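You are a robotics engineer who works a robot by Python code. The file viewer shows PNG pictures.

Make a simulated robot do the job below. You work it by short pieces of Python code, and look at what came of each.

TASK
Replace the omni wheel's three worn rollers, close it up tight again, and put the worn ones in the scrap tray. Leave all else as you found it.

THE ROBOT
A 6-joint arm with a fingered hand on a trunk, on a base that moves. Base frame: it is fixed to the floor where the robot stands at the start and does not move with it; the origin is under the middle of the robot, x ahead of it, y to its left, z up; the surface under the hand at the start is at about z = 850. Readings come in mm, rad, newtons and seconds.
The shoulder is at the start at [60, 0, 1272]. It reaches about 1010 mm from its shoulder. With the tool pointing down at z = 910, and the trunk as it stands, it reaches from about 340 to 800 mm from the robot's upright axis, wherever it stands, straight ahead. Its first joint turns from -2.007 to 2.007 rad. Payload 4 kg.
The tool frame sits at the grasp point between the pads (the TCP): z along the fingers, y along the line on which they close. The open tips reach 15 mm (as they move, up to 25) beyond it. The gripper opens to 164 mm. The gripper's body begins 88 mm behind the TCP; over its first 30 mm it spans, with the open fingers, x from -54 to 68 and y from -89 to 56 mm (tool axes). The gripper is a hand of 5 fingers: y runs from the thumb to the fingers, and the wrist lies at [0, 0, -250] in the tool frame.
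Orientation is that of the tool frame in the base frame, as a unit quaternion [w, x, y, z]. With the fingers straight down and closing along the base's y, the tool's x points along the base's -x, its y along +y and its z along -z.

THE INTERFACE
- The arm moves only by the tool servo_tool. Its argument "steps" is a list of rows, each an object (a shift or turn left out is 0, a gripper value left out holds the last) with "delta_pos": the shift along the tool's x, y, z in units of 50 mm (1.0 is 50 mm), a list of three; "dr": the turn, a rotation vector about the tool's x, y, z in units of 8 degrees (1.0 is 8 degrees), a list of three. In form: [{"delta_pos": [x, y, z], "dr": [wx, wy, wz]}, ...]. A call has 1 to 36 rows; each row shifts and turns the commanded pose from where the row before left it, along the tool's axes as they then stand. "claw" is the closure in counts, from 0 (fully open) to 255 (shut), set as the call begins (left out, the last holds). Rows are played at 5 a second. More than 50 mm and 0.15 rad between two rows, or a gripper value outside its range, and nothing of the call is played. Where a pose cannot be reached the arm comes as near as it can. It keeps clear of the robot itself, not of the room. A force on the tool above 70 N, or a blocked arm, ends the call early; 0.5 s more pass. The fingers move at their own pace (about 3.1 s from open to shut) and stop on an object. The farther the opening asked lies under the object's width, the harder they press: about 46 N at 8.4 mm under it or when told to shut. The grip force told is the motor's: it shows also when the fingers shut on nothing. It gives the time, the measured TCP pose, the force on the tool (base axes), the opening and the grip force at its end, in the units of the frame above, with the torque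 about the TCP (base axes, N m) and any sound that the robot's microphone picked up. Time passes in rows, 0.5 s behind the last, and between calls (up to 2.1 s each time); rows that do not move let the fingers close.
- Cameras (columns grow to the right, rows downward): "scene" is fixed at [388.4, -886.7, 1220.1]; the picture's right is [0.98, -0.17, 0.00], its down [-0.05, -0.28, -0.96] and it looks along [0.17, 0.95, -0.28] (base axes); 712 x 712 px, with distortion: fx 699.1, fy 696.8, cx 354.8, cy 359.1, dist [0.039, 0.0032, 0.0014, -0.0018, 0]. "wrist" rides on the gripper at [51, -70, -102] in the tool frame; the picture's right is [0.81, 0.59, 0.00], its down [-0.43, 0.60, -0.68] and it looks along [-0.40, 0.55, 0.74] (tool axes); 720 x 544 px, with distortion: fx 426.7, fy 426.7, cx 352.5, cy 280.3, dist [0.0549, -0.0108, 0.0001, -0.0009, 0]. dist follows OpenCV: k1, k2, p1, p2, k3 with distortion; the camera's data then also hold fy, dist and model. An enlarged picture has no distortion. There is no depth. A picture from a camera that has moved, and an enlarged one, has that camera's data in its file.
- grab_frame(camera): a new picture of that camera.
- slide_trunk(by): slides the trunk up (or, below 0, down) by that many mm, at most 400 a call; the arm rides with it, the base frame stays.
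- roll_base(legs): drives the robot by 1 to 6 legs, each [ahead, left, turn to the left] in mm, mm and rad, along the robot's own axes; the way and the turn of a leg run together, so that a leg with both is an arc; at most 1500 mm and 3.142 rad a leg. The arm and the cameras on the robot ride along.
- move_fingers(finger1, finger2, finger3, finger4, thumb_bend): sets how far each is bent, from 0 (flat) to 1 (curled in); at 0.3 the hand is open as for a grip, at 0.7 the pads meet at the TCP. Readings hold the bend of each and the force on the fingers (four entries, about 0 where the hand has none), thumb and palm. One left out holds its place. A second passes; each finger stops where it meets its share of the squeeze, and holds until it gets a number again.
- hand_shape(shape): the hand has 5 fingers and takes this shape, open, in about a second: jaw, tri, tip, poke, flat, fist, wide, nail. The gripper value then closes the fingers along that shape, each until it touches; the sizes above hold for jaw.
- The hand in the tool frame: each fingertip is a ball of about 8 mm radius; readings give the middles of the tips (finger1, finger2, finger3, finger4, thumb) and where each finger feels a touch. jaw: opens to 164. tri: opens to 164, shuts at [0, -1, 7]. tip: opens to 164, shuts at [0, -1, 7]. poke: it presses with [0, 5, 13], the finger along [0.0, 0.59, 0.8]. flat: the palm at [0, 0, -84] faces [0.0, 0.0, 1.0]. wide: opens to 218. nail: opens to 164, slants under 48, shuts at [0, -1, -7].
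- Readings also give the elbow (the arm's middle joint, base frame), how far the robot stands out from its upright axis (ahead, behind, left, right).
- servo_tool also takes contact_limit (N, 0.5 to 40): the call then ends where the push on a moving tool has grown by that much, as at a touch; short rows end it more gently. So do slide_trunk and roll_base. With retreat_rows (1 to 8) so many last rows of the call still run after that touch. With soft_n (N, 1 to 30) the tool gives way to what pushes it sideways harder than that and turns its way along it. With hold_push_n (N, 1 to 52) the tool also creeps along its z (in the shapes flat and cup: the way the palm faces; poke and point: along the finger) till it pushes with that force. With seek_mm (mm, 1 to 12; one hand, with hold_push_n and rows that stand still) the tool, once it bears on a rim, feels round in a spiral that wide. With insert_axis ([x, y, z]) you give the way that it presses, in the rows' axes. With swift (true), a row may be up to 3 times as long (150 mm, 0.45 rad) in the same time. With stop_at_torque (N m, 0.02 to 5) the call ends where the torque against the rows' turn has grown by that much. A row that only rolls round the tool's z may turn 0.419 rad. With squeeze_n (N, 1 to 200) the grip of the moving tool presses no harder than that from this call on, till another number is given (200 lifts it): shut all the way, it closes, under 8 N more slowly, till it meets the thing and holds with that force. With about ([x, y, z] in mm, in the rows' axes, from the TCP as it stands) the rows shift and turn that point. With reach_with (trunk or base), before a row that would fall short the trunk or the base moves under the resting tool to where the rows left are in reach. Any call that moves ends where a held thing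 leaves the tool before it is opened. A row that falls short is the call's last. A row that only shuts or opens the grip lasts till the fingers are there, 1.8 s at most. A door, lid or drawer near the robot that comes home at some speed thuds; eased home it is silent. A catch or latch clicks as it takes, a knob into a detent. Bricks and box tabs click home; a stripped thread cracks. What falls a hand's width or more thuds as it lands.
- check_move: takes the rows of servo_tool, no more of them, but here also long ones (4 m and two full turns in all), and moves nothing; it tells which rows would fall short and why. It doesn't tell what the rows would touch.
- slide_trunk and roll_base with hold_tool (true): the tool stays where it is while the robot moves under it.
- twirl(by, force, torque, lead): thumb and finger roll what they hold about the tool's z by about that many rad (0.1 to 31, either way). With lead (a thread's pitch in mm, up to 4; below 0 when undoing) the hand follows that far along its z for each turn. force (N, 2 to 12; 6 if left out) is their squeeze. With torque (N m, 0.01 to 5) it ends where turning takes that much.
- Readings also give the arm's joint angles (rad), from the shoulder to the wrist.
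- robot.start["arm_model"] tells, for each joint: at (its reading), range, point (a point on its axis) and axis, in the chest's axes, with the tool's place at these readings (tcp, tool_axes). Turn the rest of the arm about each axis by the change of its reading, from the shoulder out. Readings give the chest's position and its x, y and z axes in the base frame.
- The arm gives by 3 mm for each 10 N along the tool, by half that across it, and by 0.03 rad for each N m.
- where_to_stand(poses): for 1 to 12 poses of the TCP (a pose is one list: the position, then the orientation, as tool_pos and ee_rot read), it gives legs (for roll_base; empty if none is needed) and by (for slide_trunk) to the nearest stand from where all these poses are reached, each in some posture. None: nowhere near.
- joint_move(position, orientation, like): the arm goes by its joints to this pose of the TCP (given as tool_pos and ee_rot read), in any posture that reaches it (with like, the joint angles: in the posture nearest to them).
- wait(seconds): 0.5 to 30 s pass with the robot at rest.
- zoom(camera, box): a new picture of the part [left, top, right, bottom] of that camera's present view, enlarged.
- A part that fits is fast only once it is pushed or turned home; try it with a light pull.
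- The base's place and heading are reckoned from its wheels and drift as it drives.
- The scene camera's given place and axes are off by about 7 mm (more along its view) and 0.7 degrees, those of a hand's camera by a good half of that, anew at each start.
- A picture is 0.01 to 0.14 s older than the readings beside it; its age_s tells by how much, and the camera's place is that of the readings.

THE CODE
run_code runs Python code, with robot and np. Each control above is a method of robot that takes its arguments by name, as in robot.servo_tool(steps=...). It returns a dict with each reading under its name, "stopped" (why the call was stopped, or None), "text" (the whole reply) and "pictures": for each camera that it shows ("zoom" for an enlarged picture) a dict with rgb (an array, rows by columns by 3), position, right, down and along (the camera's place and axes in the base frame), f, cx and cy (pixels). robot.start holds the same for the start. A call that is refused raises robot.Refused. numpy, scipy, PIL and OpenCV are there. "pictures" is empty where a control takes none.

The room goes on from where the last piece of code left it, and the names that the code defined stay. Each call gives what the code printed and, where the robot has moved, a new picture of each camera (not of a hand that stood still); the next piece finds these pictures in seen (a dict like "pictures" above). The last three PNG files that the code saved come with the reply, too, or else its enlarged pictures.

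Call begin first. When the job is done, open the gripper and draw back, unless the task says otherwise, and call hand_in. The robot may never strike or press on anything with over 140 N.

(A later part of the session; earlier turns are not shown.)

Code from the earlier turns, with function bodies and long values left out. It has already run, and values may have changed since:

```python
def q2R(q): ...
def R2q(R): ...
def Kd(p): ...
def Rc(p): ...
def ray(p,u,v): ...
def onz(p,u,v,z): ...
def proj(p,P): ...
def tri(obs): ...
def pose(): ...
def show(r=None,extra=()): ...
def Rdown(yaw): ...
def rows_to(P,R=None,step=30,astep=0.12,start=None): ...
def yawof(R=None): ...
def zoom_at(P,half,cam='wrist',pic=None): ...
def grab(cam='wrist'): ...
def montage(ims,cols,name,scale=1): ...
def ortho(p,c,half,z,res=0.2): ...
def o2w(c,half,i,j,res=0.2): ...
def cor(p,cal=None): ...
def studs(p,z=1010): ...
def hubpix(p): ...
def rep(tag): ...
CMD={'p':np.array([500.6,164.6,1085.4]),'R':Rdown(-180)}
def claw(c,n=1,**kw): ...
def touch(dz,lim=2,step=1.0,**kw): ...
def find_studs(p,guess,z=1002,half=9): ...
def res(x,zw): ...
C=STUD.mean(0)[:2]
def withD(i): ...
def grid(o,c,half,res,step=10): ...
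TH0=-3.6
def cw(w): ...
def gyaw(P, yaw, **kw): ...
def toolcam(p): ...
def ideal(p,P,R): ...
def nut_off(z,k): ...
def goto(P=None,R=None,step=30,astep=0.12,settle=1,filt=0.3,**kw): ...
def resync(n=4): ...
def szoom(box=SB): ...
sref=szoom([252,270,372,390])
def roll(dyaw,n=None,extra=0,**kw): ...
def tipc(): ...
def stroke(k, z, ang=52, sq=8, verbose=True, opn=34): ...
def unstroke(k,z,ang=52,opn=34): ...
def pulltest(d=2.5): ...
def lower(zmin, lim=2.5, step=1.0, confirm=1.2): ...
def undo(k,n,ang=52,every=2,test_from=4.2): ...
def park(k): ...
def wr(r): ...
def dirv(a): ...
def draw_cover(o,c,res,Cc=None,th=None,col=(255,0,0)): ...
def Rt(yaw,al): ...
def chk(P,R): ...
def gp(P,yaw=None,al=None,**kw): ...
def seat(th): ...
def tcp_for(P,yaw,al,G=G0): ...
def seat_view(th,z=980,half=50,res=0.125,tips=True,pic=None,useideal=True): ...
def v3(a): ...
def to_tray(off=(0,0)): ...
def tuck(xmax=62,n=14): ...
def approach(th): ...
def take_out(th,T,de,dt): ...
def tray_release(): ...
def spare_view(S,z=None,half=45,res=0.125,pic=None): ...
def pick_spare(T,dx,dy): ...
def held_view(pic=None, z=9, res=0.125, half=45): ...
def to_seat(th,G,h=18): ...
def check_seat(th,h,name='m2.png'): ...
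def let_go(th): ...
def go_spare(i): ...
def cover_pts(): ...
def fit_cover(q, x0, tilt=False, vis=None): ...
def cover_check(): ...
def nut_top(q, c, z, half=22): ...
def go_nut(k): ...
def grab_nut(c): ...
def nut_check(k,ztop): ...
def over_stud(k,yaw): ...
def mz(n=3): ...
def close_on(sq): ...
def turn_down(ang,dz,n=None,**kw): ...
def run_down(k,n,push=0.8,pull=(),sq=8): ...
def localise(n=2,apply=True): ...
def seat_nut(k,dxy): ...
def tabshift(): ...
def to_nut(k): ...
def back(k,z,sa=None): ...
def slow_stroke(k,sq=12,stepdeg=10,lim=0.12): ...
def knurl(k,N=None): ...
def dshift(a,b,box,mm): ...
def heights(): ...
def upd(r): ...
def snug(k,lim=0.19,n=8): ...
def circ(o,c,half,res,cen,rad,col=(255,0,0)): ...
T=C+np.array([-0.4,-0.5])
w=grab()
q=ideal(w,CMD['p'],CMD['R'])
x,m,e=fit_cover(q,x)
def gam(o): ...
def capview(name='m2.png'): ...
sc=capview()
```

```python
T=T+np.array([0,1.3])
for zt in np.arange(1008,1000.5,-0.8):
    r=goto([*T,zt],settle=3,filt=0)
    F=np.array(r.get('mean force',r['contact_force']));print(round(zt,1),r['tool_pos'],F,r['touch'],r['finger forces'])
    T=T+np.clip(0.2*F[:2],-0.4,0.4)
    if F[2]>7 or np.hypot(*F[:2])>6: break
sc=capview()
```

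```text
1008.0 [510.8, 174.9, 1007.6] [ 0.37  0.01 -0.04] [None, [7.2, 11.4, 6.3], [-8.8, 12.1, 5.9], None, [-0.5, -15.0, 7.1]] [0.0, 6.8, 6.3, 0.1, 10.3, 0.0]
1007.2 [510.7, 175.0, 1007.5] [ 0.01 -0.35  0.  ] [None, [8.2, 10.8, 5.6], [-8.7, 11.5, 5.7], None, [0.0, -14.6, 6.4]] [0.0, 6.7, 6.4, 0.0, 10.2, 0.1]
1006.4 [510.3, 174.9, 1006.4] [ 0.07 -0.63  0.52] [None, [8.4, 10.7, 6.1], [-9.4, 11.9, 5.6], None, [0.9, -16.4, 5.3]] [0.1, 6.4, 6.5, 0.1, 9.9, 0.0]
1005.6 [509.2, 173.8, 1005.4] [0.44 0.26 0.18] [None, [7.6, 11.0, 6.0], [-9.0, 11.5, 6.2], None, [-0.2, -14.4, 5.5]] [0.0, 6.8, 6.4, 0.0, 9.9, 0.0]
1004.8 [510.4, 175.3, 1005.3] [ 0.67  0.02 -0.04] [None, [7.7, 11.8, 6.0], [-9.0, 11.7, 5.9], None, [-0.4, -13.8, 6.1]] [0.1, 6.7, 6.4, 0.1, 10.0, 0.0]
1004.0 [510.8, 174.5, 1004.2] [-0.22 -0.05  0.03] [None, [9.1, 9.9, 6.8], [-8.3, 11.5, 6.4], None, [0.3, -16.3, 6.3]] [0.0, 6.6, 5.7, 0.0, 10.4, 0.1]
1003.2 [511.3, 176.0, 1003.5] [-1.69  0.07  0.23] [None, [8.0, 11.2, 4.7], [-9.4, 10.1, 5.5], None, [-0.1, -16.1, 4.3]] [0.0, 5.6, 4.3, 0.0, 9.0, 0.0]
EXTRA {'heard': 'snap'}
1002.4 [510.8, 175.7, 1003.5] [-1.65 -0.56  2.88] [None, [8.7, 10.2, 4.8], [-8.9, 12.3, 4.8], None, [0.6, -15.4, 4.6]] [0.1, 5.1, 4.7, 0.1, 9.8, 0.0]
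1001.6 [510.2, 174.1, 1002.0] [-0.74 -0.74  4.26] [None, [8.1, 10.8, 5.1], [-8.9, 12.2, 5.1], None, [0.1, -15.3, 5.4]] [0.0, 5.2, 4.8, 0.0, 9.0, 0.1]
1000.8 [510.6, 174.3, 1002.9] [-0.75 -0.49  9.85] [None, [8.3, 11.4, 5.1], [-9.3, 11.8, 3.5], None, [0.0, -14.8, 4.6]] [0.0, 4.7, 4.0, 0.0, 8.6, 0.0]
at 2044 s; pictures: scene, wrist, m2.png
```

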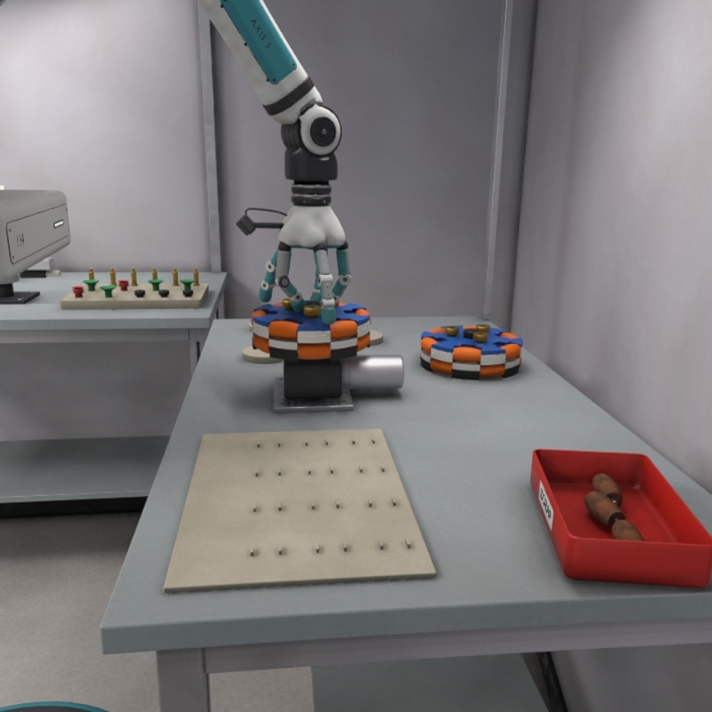

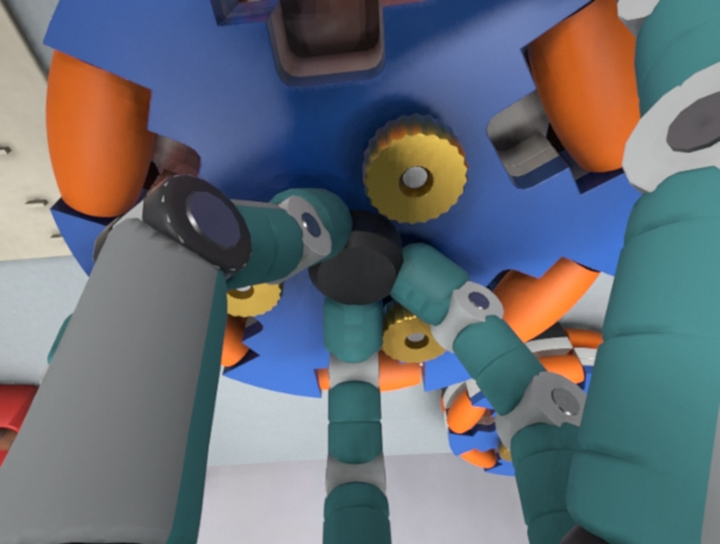

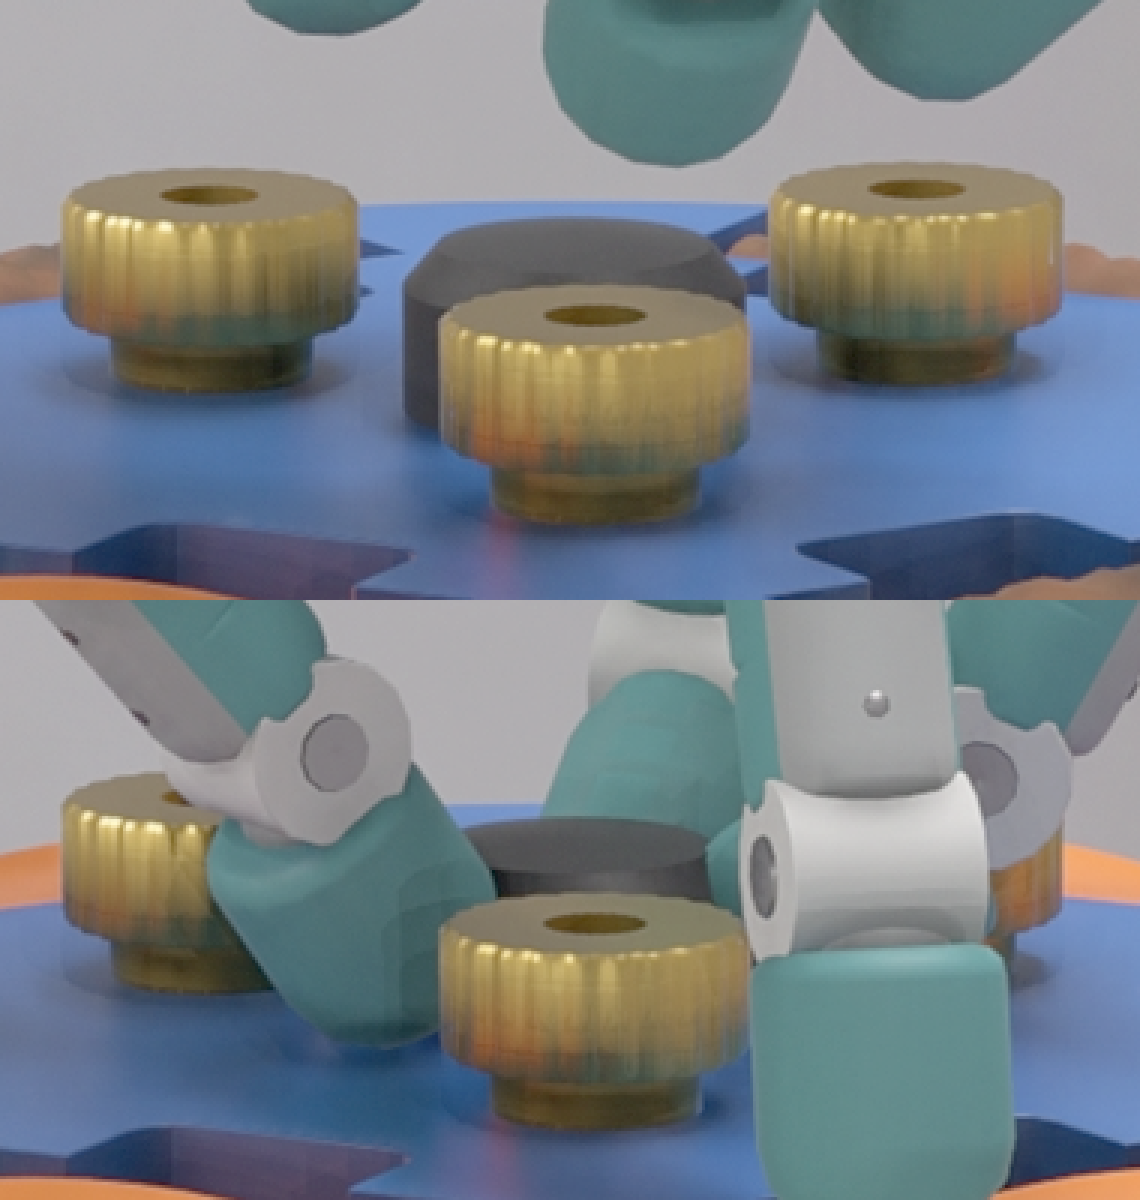

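```python
for zt in np.arange(1002.5,1006.1,0.7):
    r=goto([*T,zt],settle=3,filt=0)
    F=np.array(r.get('mean force',r['contact_force']));print(round(zt,1),r['tool_pos'],F,r['gripper_width'],r['finger forces'])
    if F[2]<-2: break
sc=capview('m1.png')
r=goto([*T,1004],settle=1,filt=0)
r=claw(cw(33),3);show(extra=['finger forces'])
gp([*T,1020],step=3,filt=0);show(extra=['finger forces'])
gp([*T,1075],step=10,settle=2)
sc=capview('m2.png')
```

```text
1002.5 [510.3, 174.1, 1003.2] [-0.78 -0.09  7.7 ] 24.3 [0.1, 0.0, 0.0, 0.0, 0.1, 0.0]
1003.2 [510.5, 174.3, 1003.0] [-0.68  0.34  6.08] 24.7 [0.0, 5.6, 4.6, 0.0, 7.3, 0.1]
1003.9 [508.9, 174.6, 1003.4] [-0.13  0.45  2.72] 23.9 [0.0, 5.6, 5.2, 0.0, 9.3, 0.0]
1004.6 [508.5, 174.9, 1003.8] [ 0.64  0.28 -0.19] 23.5 [0.1, 5.8, 6.0, 0.0, 8.3, 0.1]
1005.3 [507.6, 173.1, 1003.5] [ 0.43 -0.59 -4.82] 23.4 [0.0, 5.6, 5.7, 0.0, 7.6, 0.1]
t 2051.4 pos [507.6, 173.4, 1003.6] q [-0.003, 0.525, 0.851, 0.001] F [0.2, 0.5, 0.4] M [-0.02, 0.01, 0.0] w 32.3 gf 0.1 stopped None
   finger forces [0.0, 0.1, 0.1, 0.0, 0.0, 0.0]
t 2053.3 pos [510.3, 172.7, 1018.7] q [-0.003, 0.525, 0.851, 0.001] F [0.1, -0.1, -0.2] M [0.0, -0.01, 0.02] w 32.6 gf 0.1 stopped None
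   finger forces [0.1, 0.0, 0.1, 0.1, 0.1, 0.0]
at 2055 s; pictures: scene, wrist, m1.png, m2.png
```

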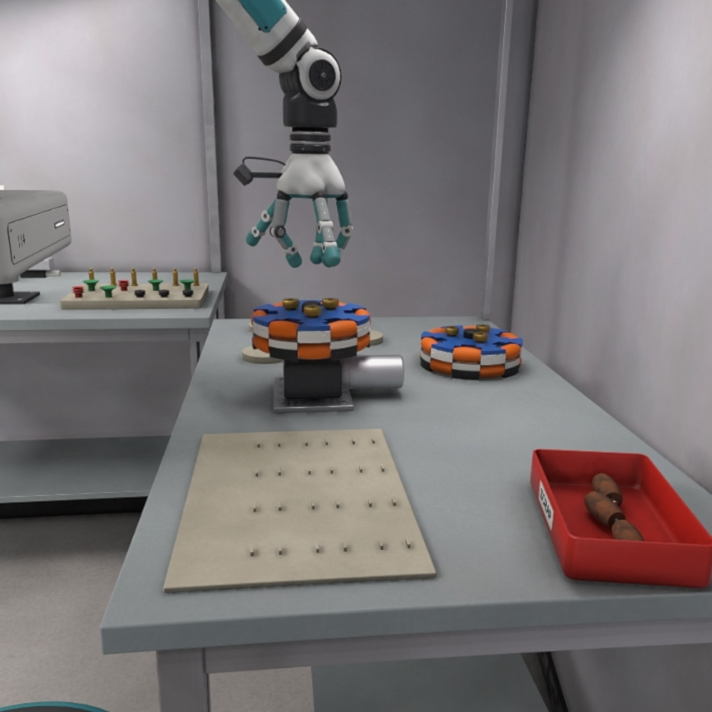

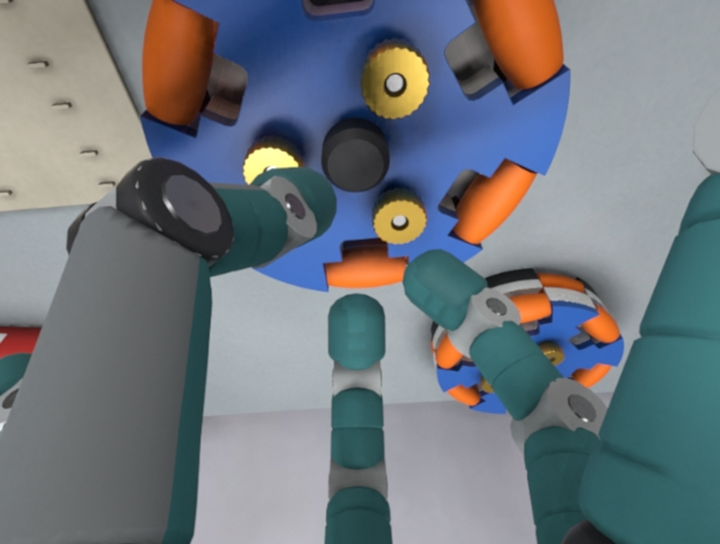

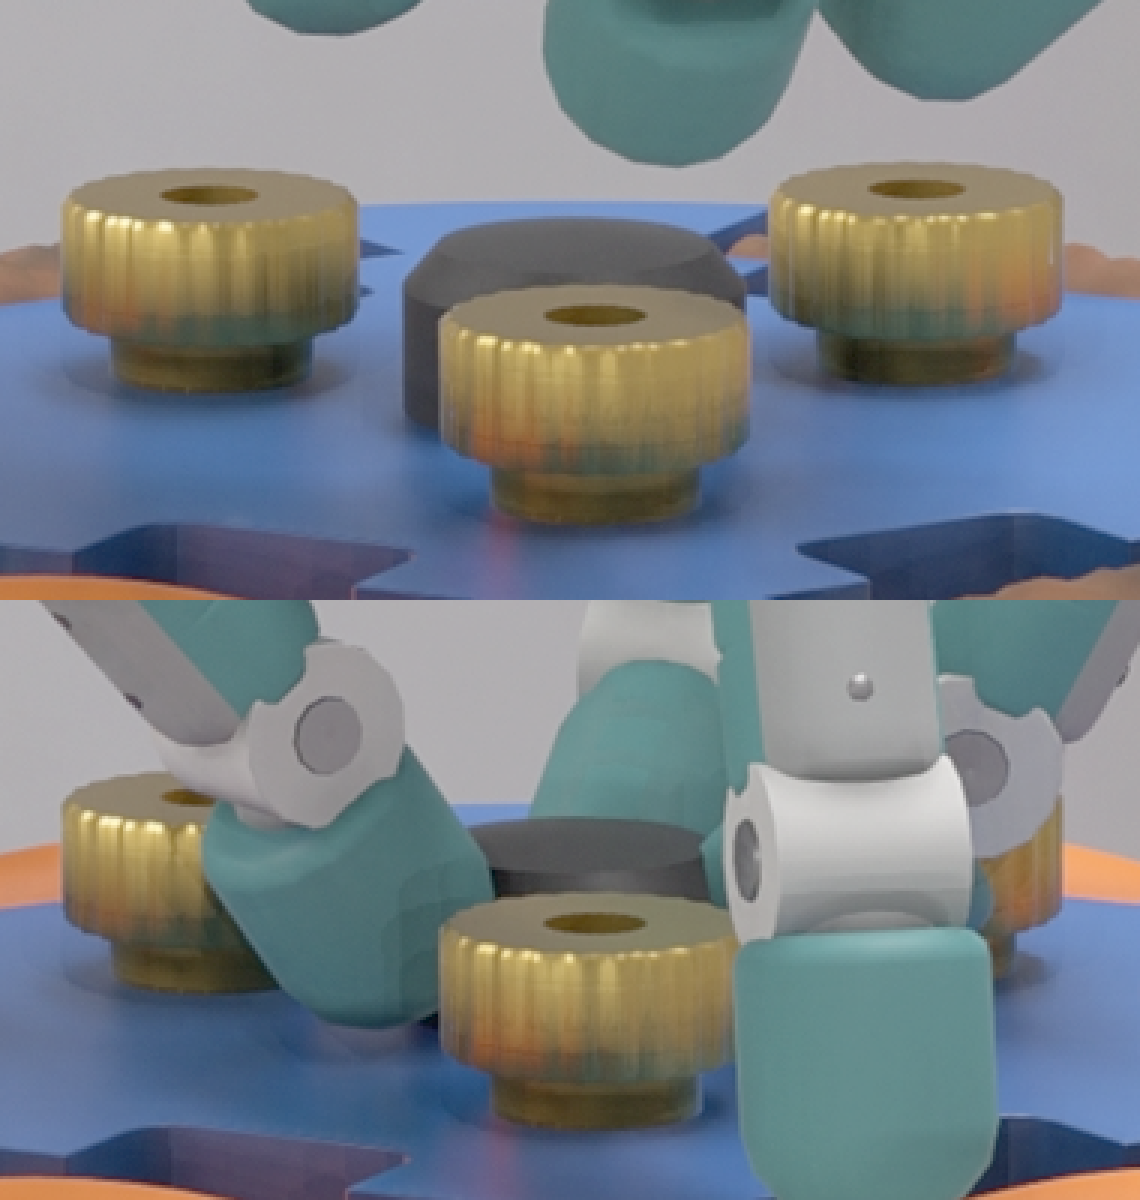

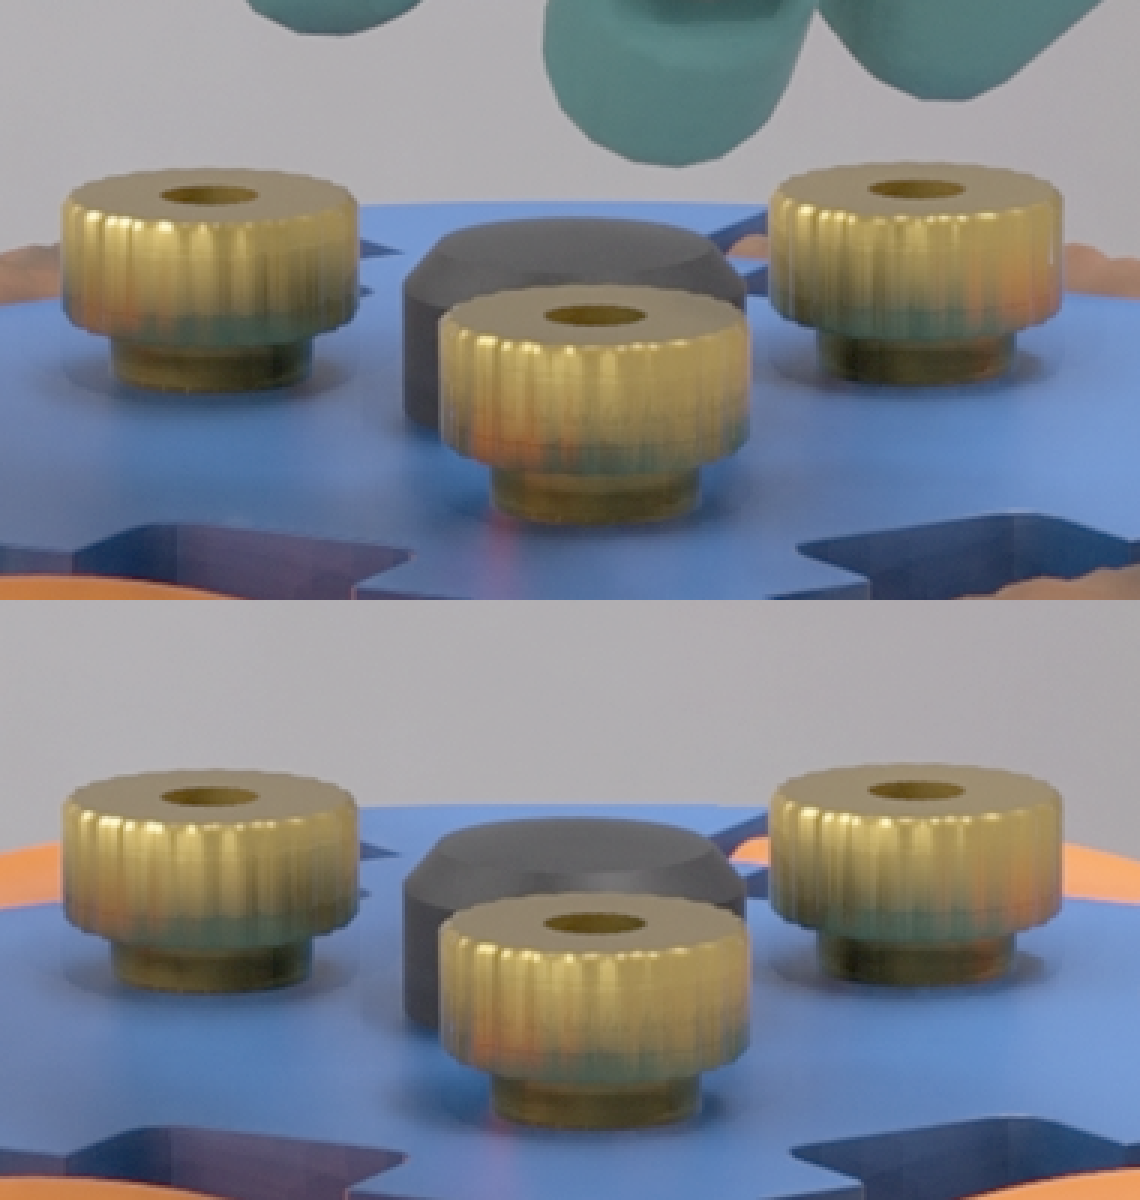

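```python
gp([*C,1100],step=15,claw=0)
gp([*(C+Rdown(0)[:2,:2]@[20,-25]),1125],0,0,step=25,settle=3)
wf=grab();zf=zoom_at([*C,980],180,pic=wf)
ims=[zf['rgb']]
for yaw,P in [(-100,[400,310,1070]),(-190,[600,310,1070])]:
    gp([*P[:2],1110],yaw,0,step=25,settle=0)
    gp(P,yaw,0,step=25,settle=2)
    ims.append(zoom_at([*C,965],130)['rgb'])
gp([600,310,1130],step=25)
gp([640,-200,1100],-90,0,step=25,settle=2)
ims.append(grab()['rgb'])
montage(ims,2,'m1.png')
print(robot.start['tool_pos'],robot.start['ee_rot'])
```

```text
[569.6, -185.1, 1213.0] [-0.001, 0.0, 1.0, 0.0]
at 2075 s; pictures: scene, wrist, m1.png
```

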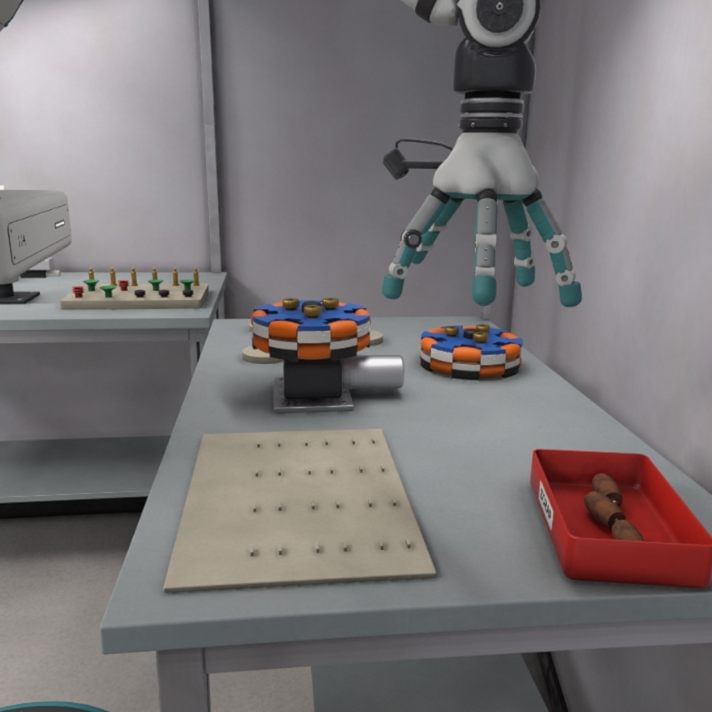

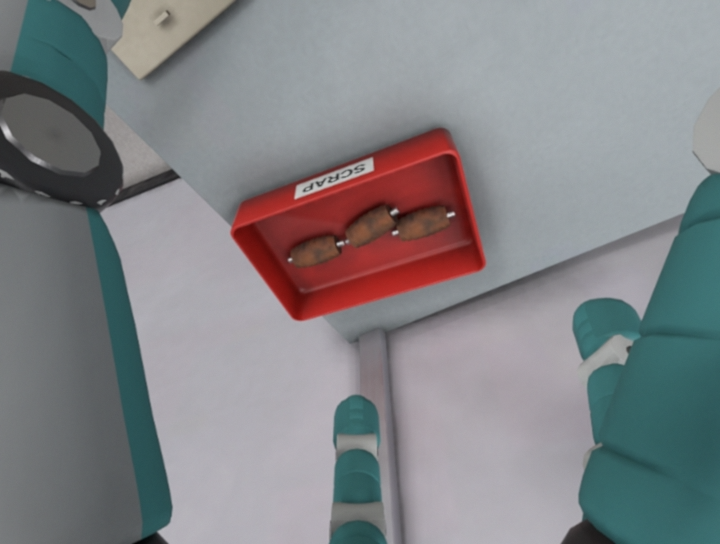

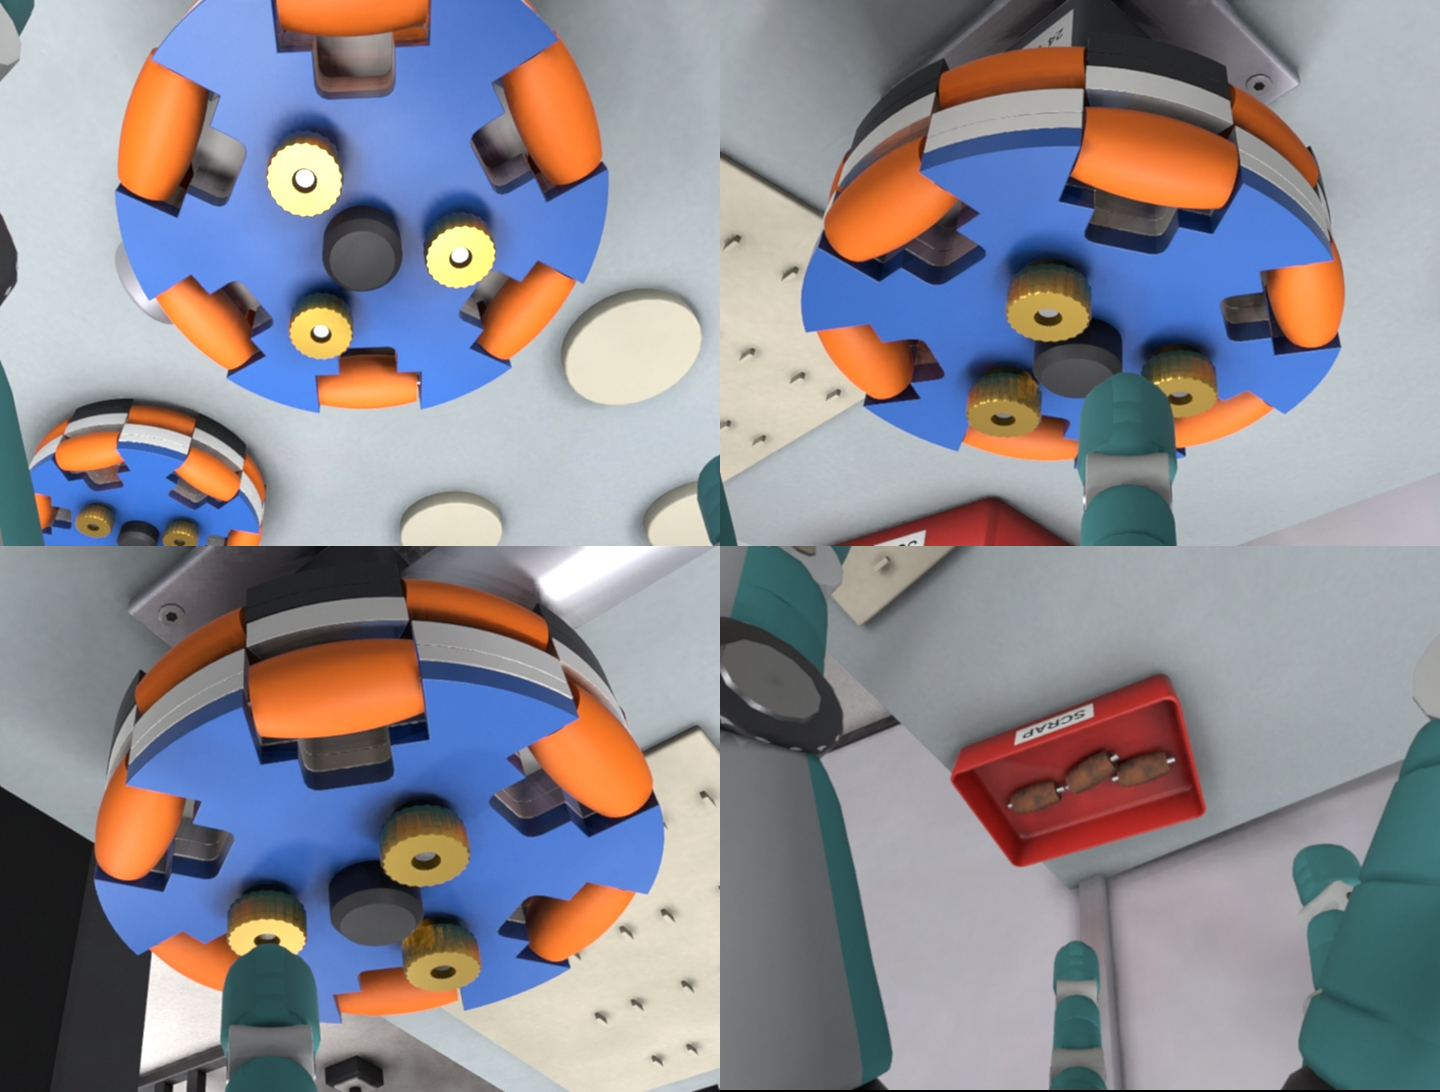

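```python
gp([570,-185,1213],0,0,step=25,settle=2)
upd(robot.hand_shape(shape='jaw'));claw(0,2);show()
s1=robot.grab_frame(camera='scene')['pictures']['scene']['rgb'];s0=robot.start['pictures']['scene']['rgb']
montage([s0[240:620],s1[240:620]],1,'m1.png',1.7)
```

```text
t 2079.3 pos [571.9, -185.4, 1211.4] q [-0.002, 0.0, 1.0, 0.0] F [0.2, 0.3, -0.7] M [-0.01, -0.01, 0.04] w 163.8 gf 0.0 stopped None
at 2079 s; pictures: scene, wrist, m1.png
```

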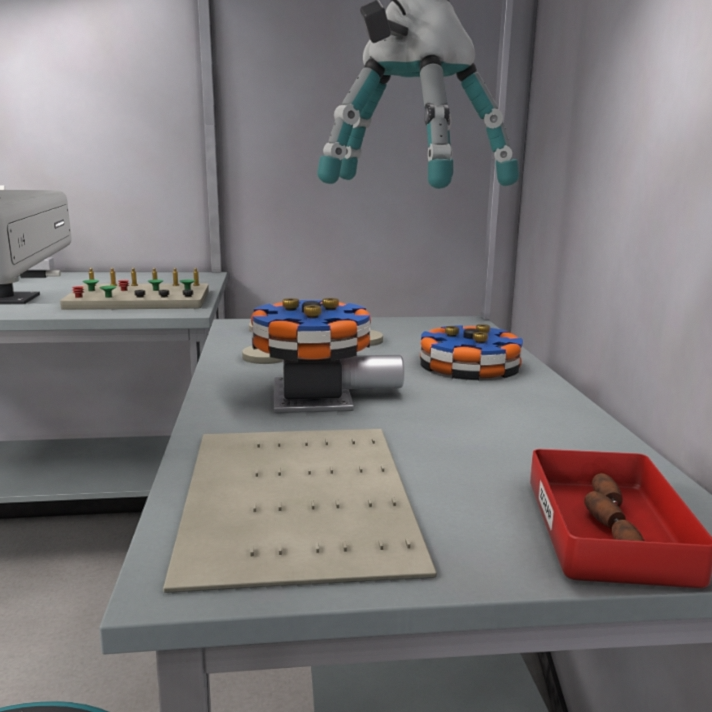

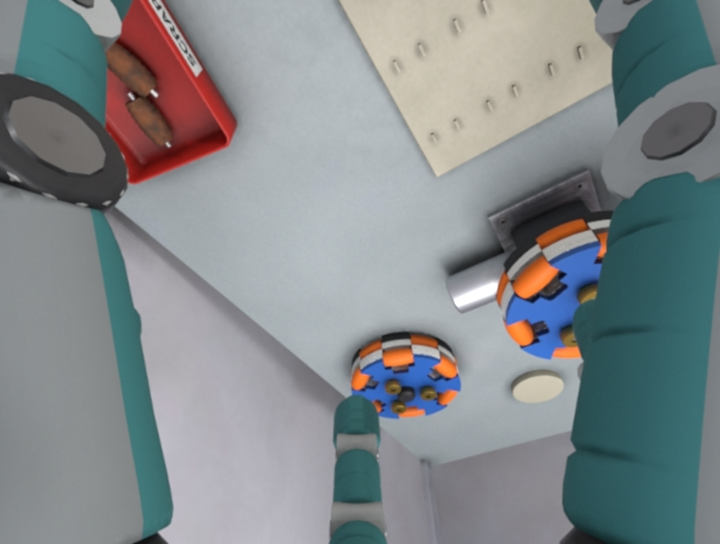

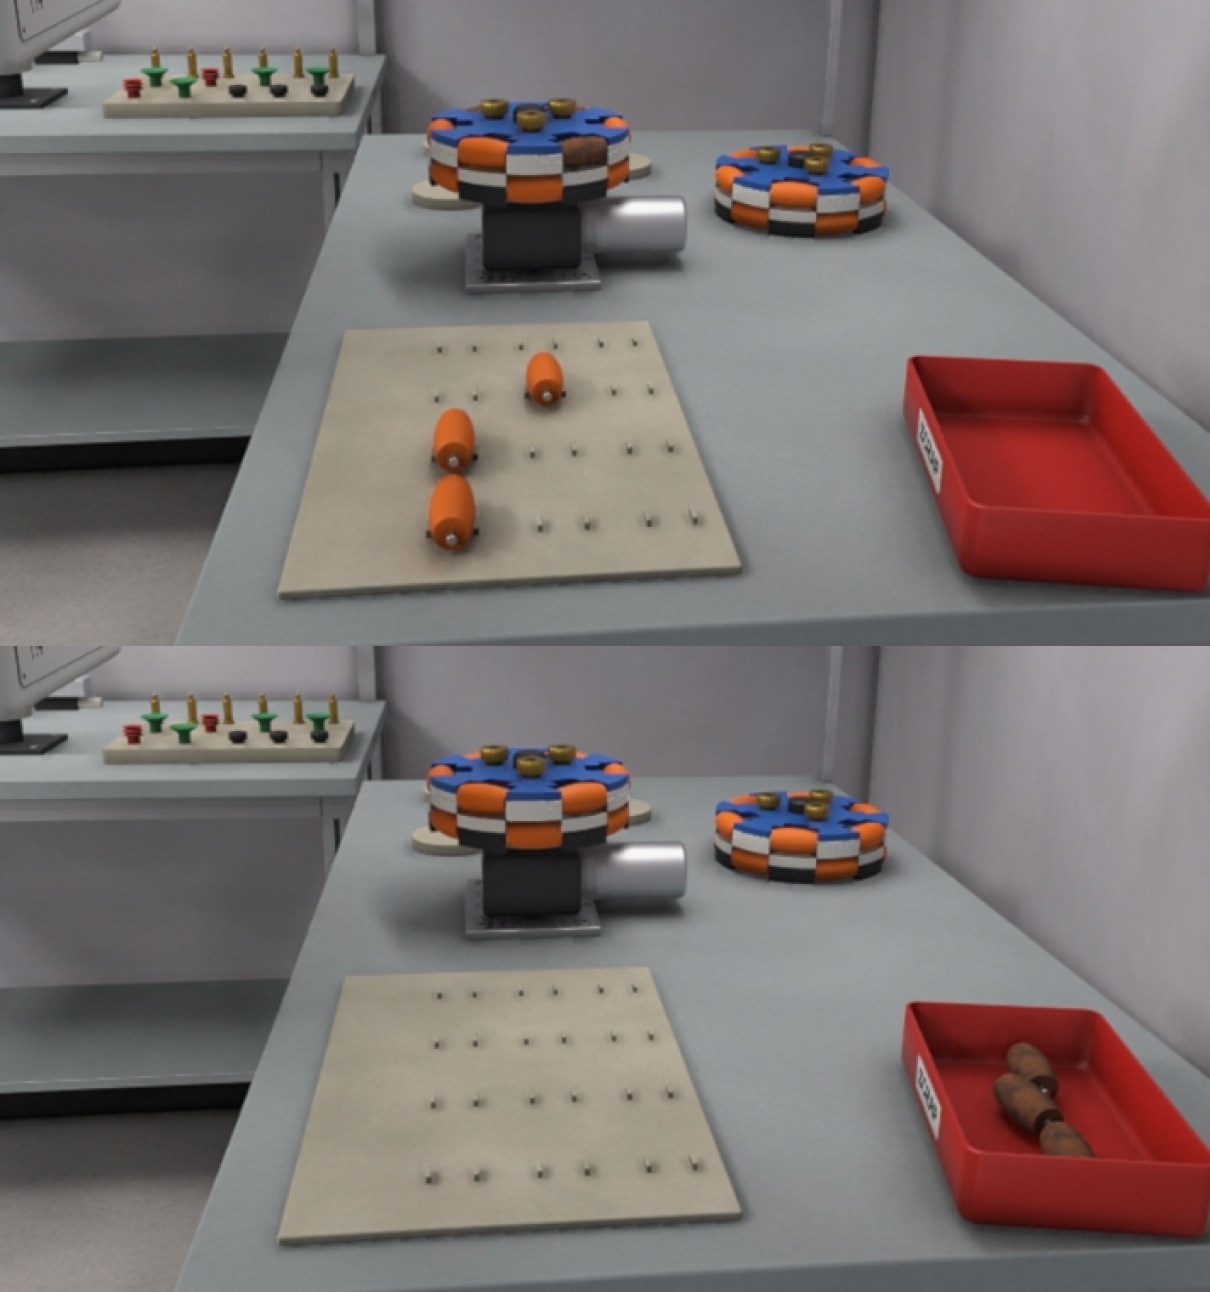

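Request:
hand_in()

```text
Handed in.
```

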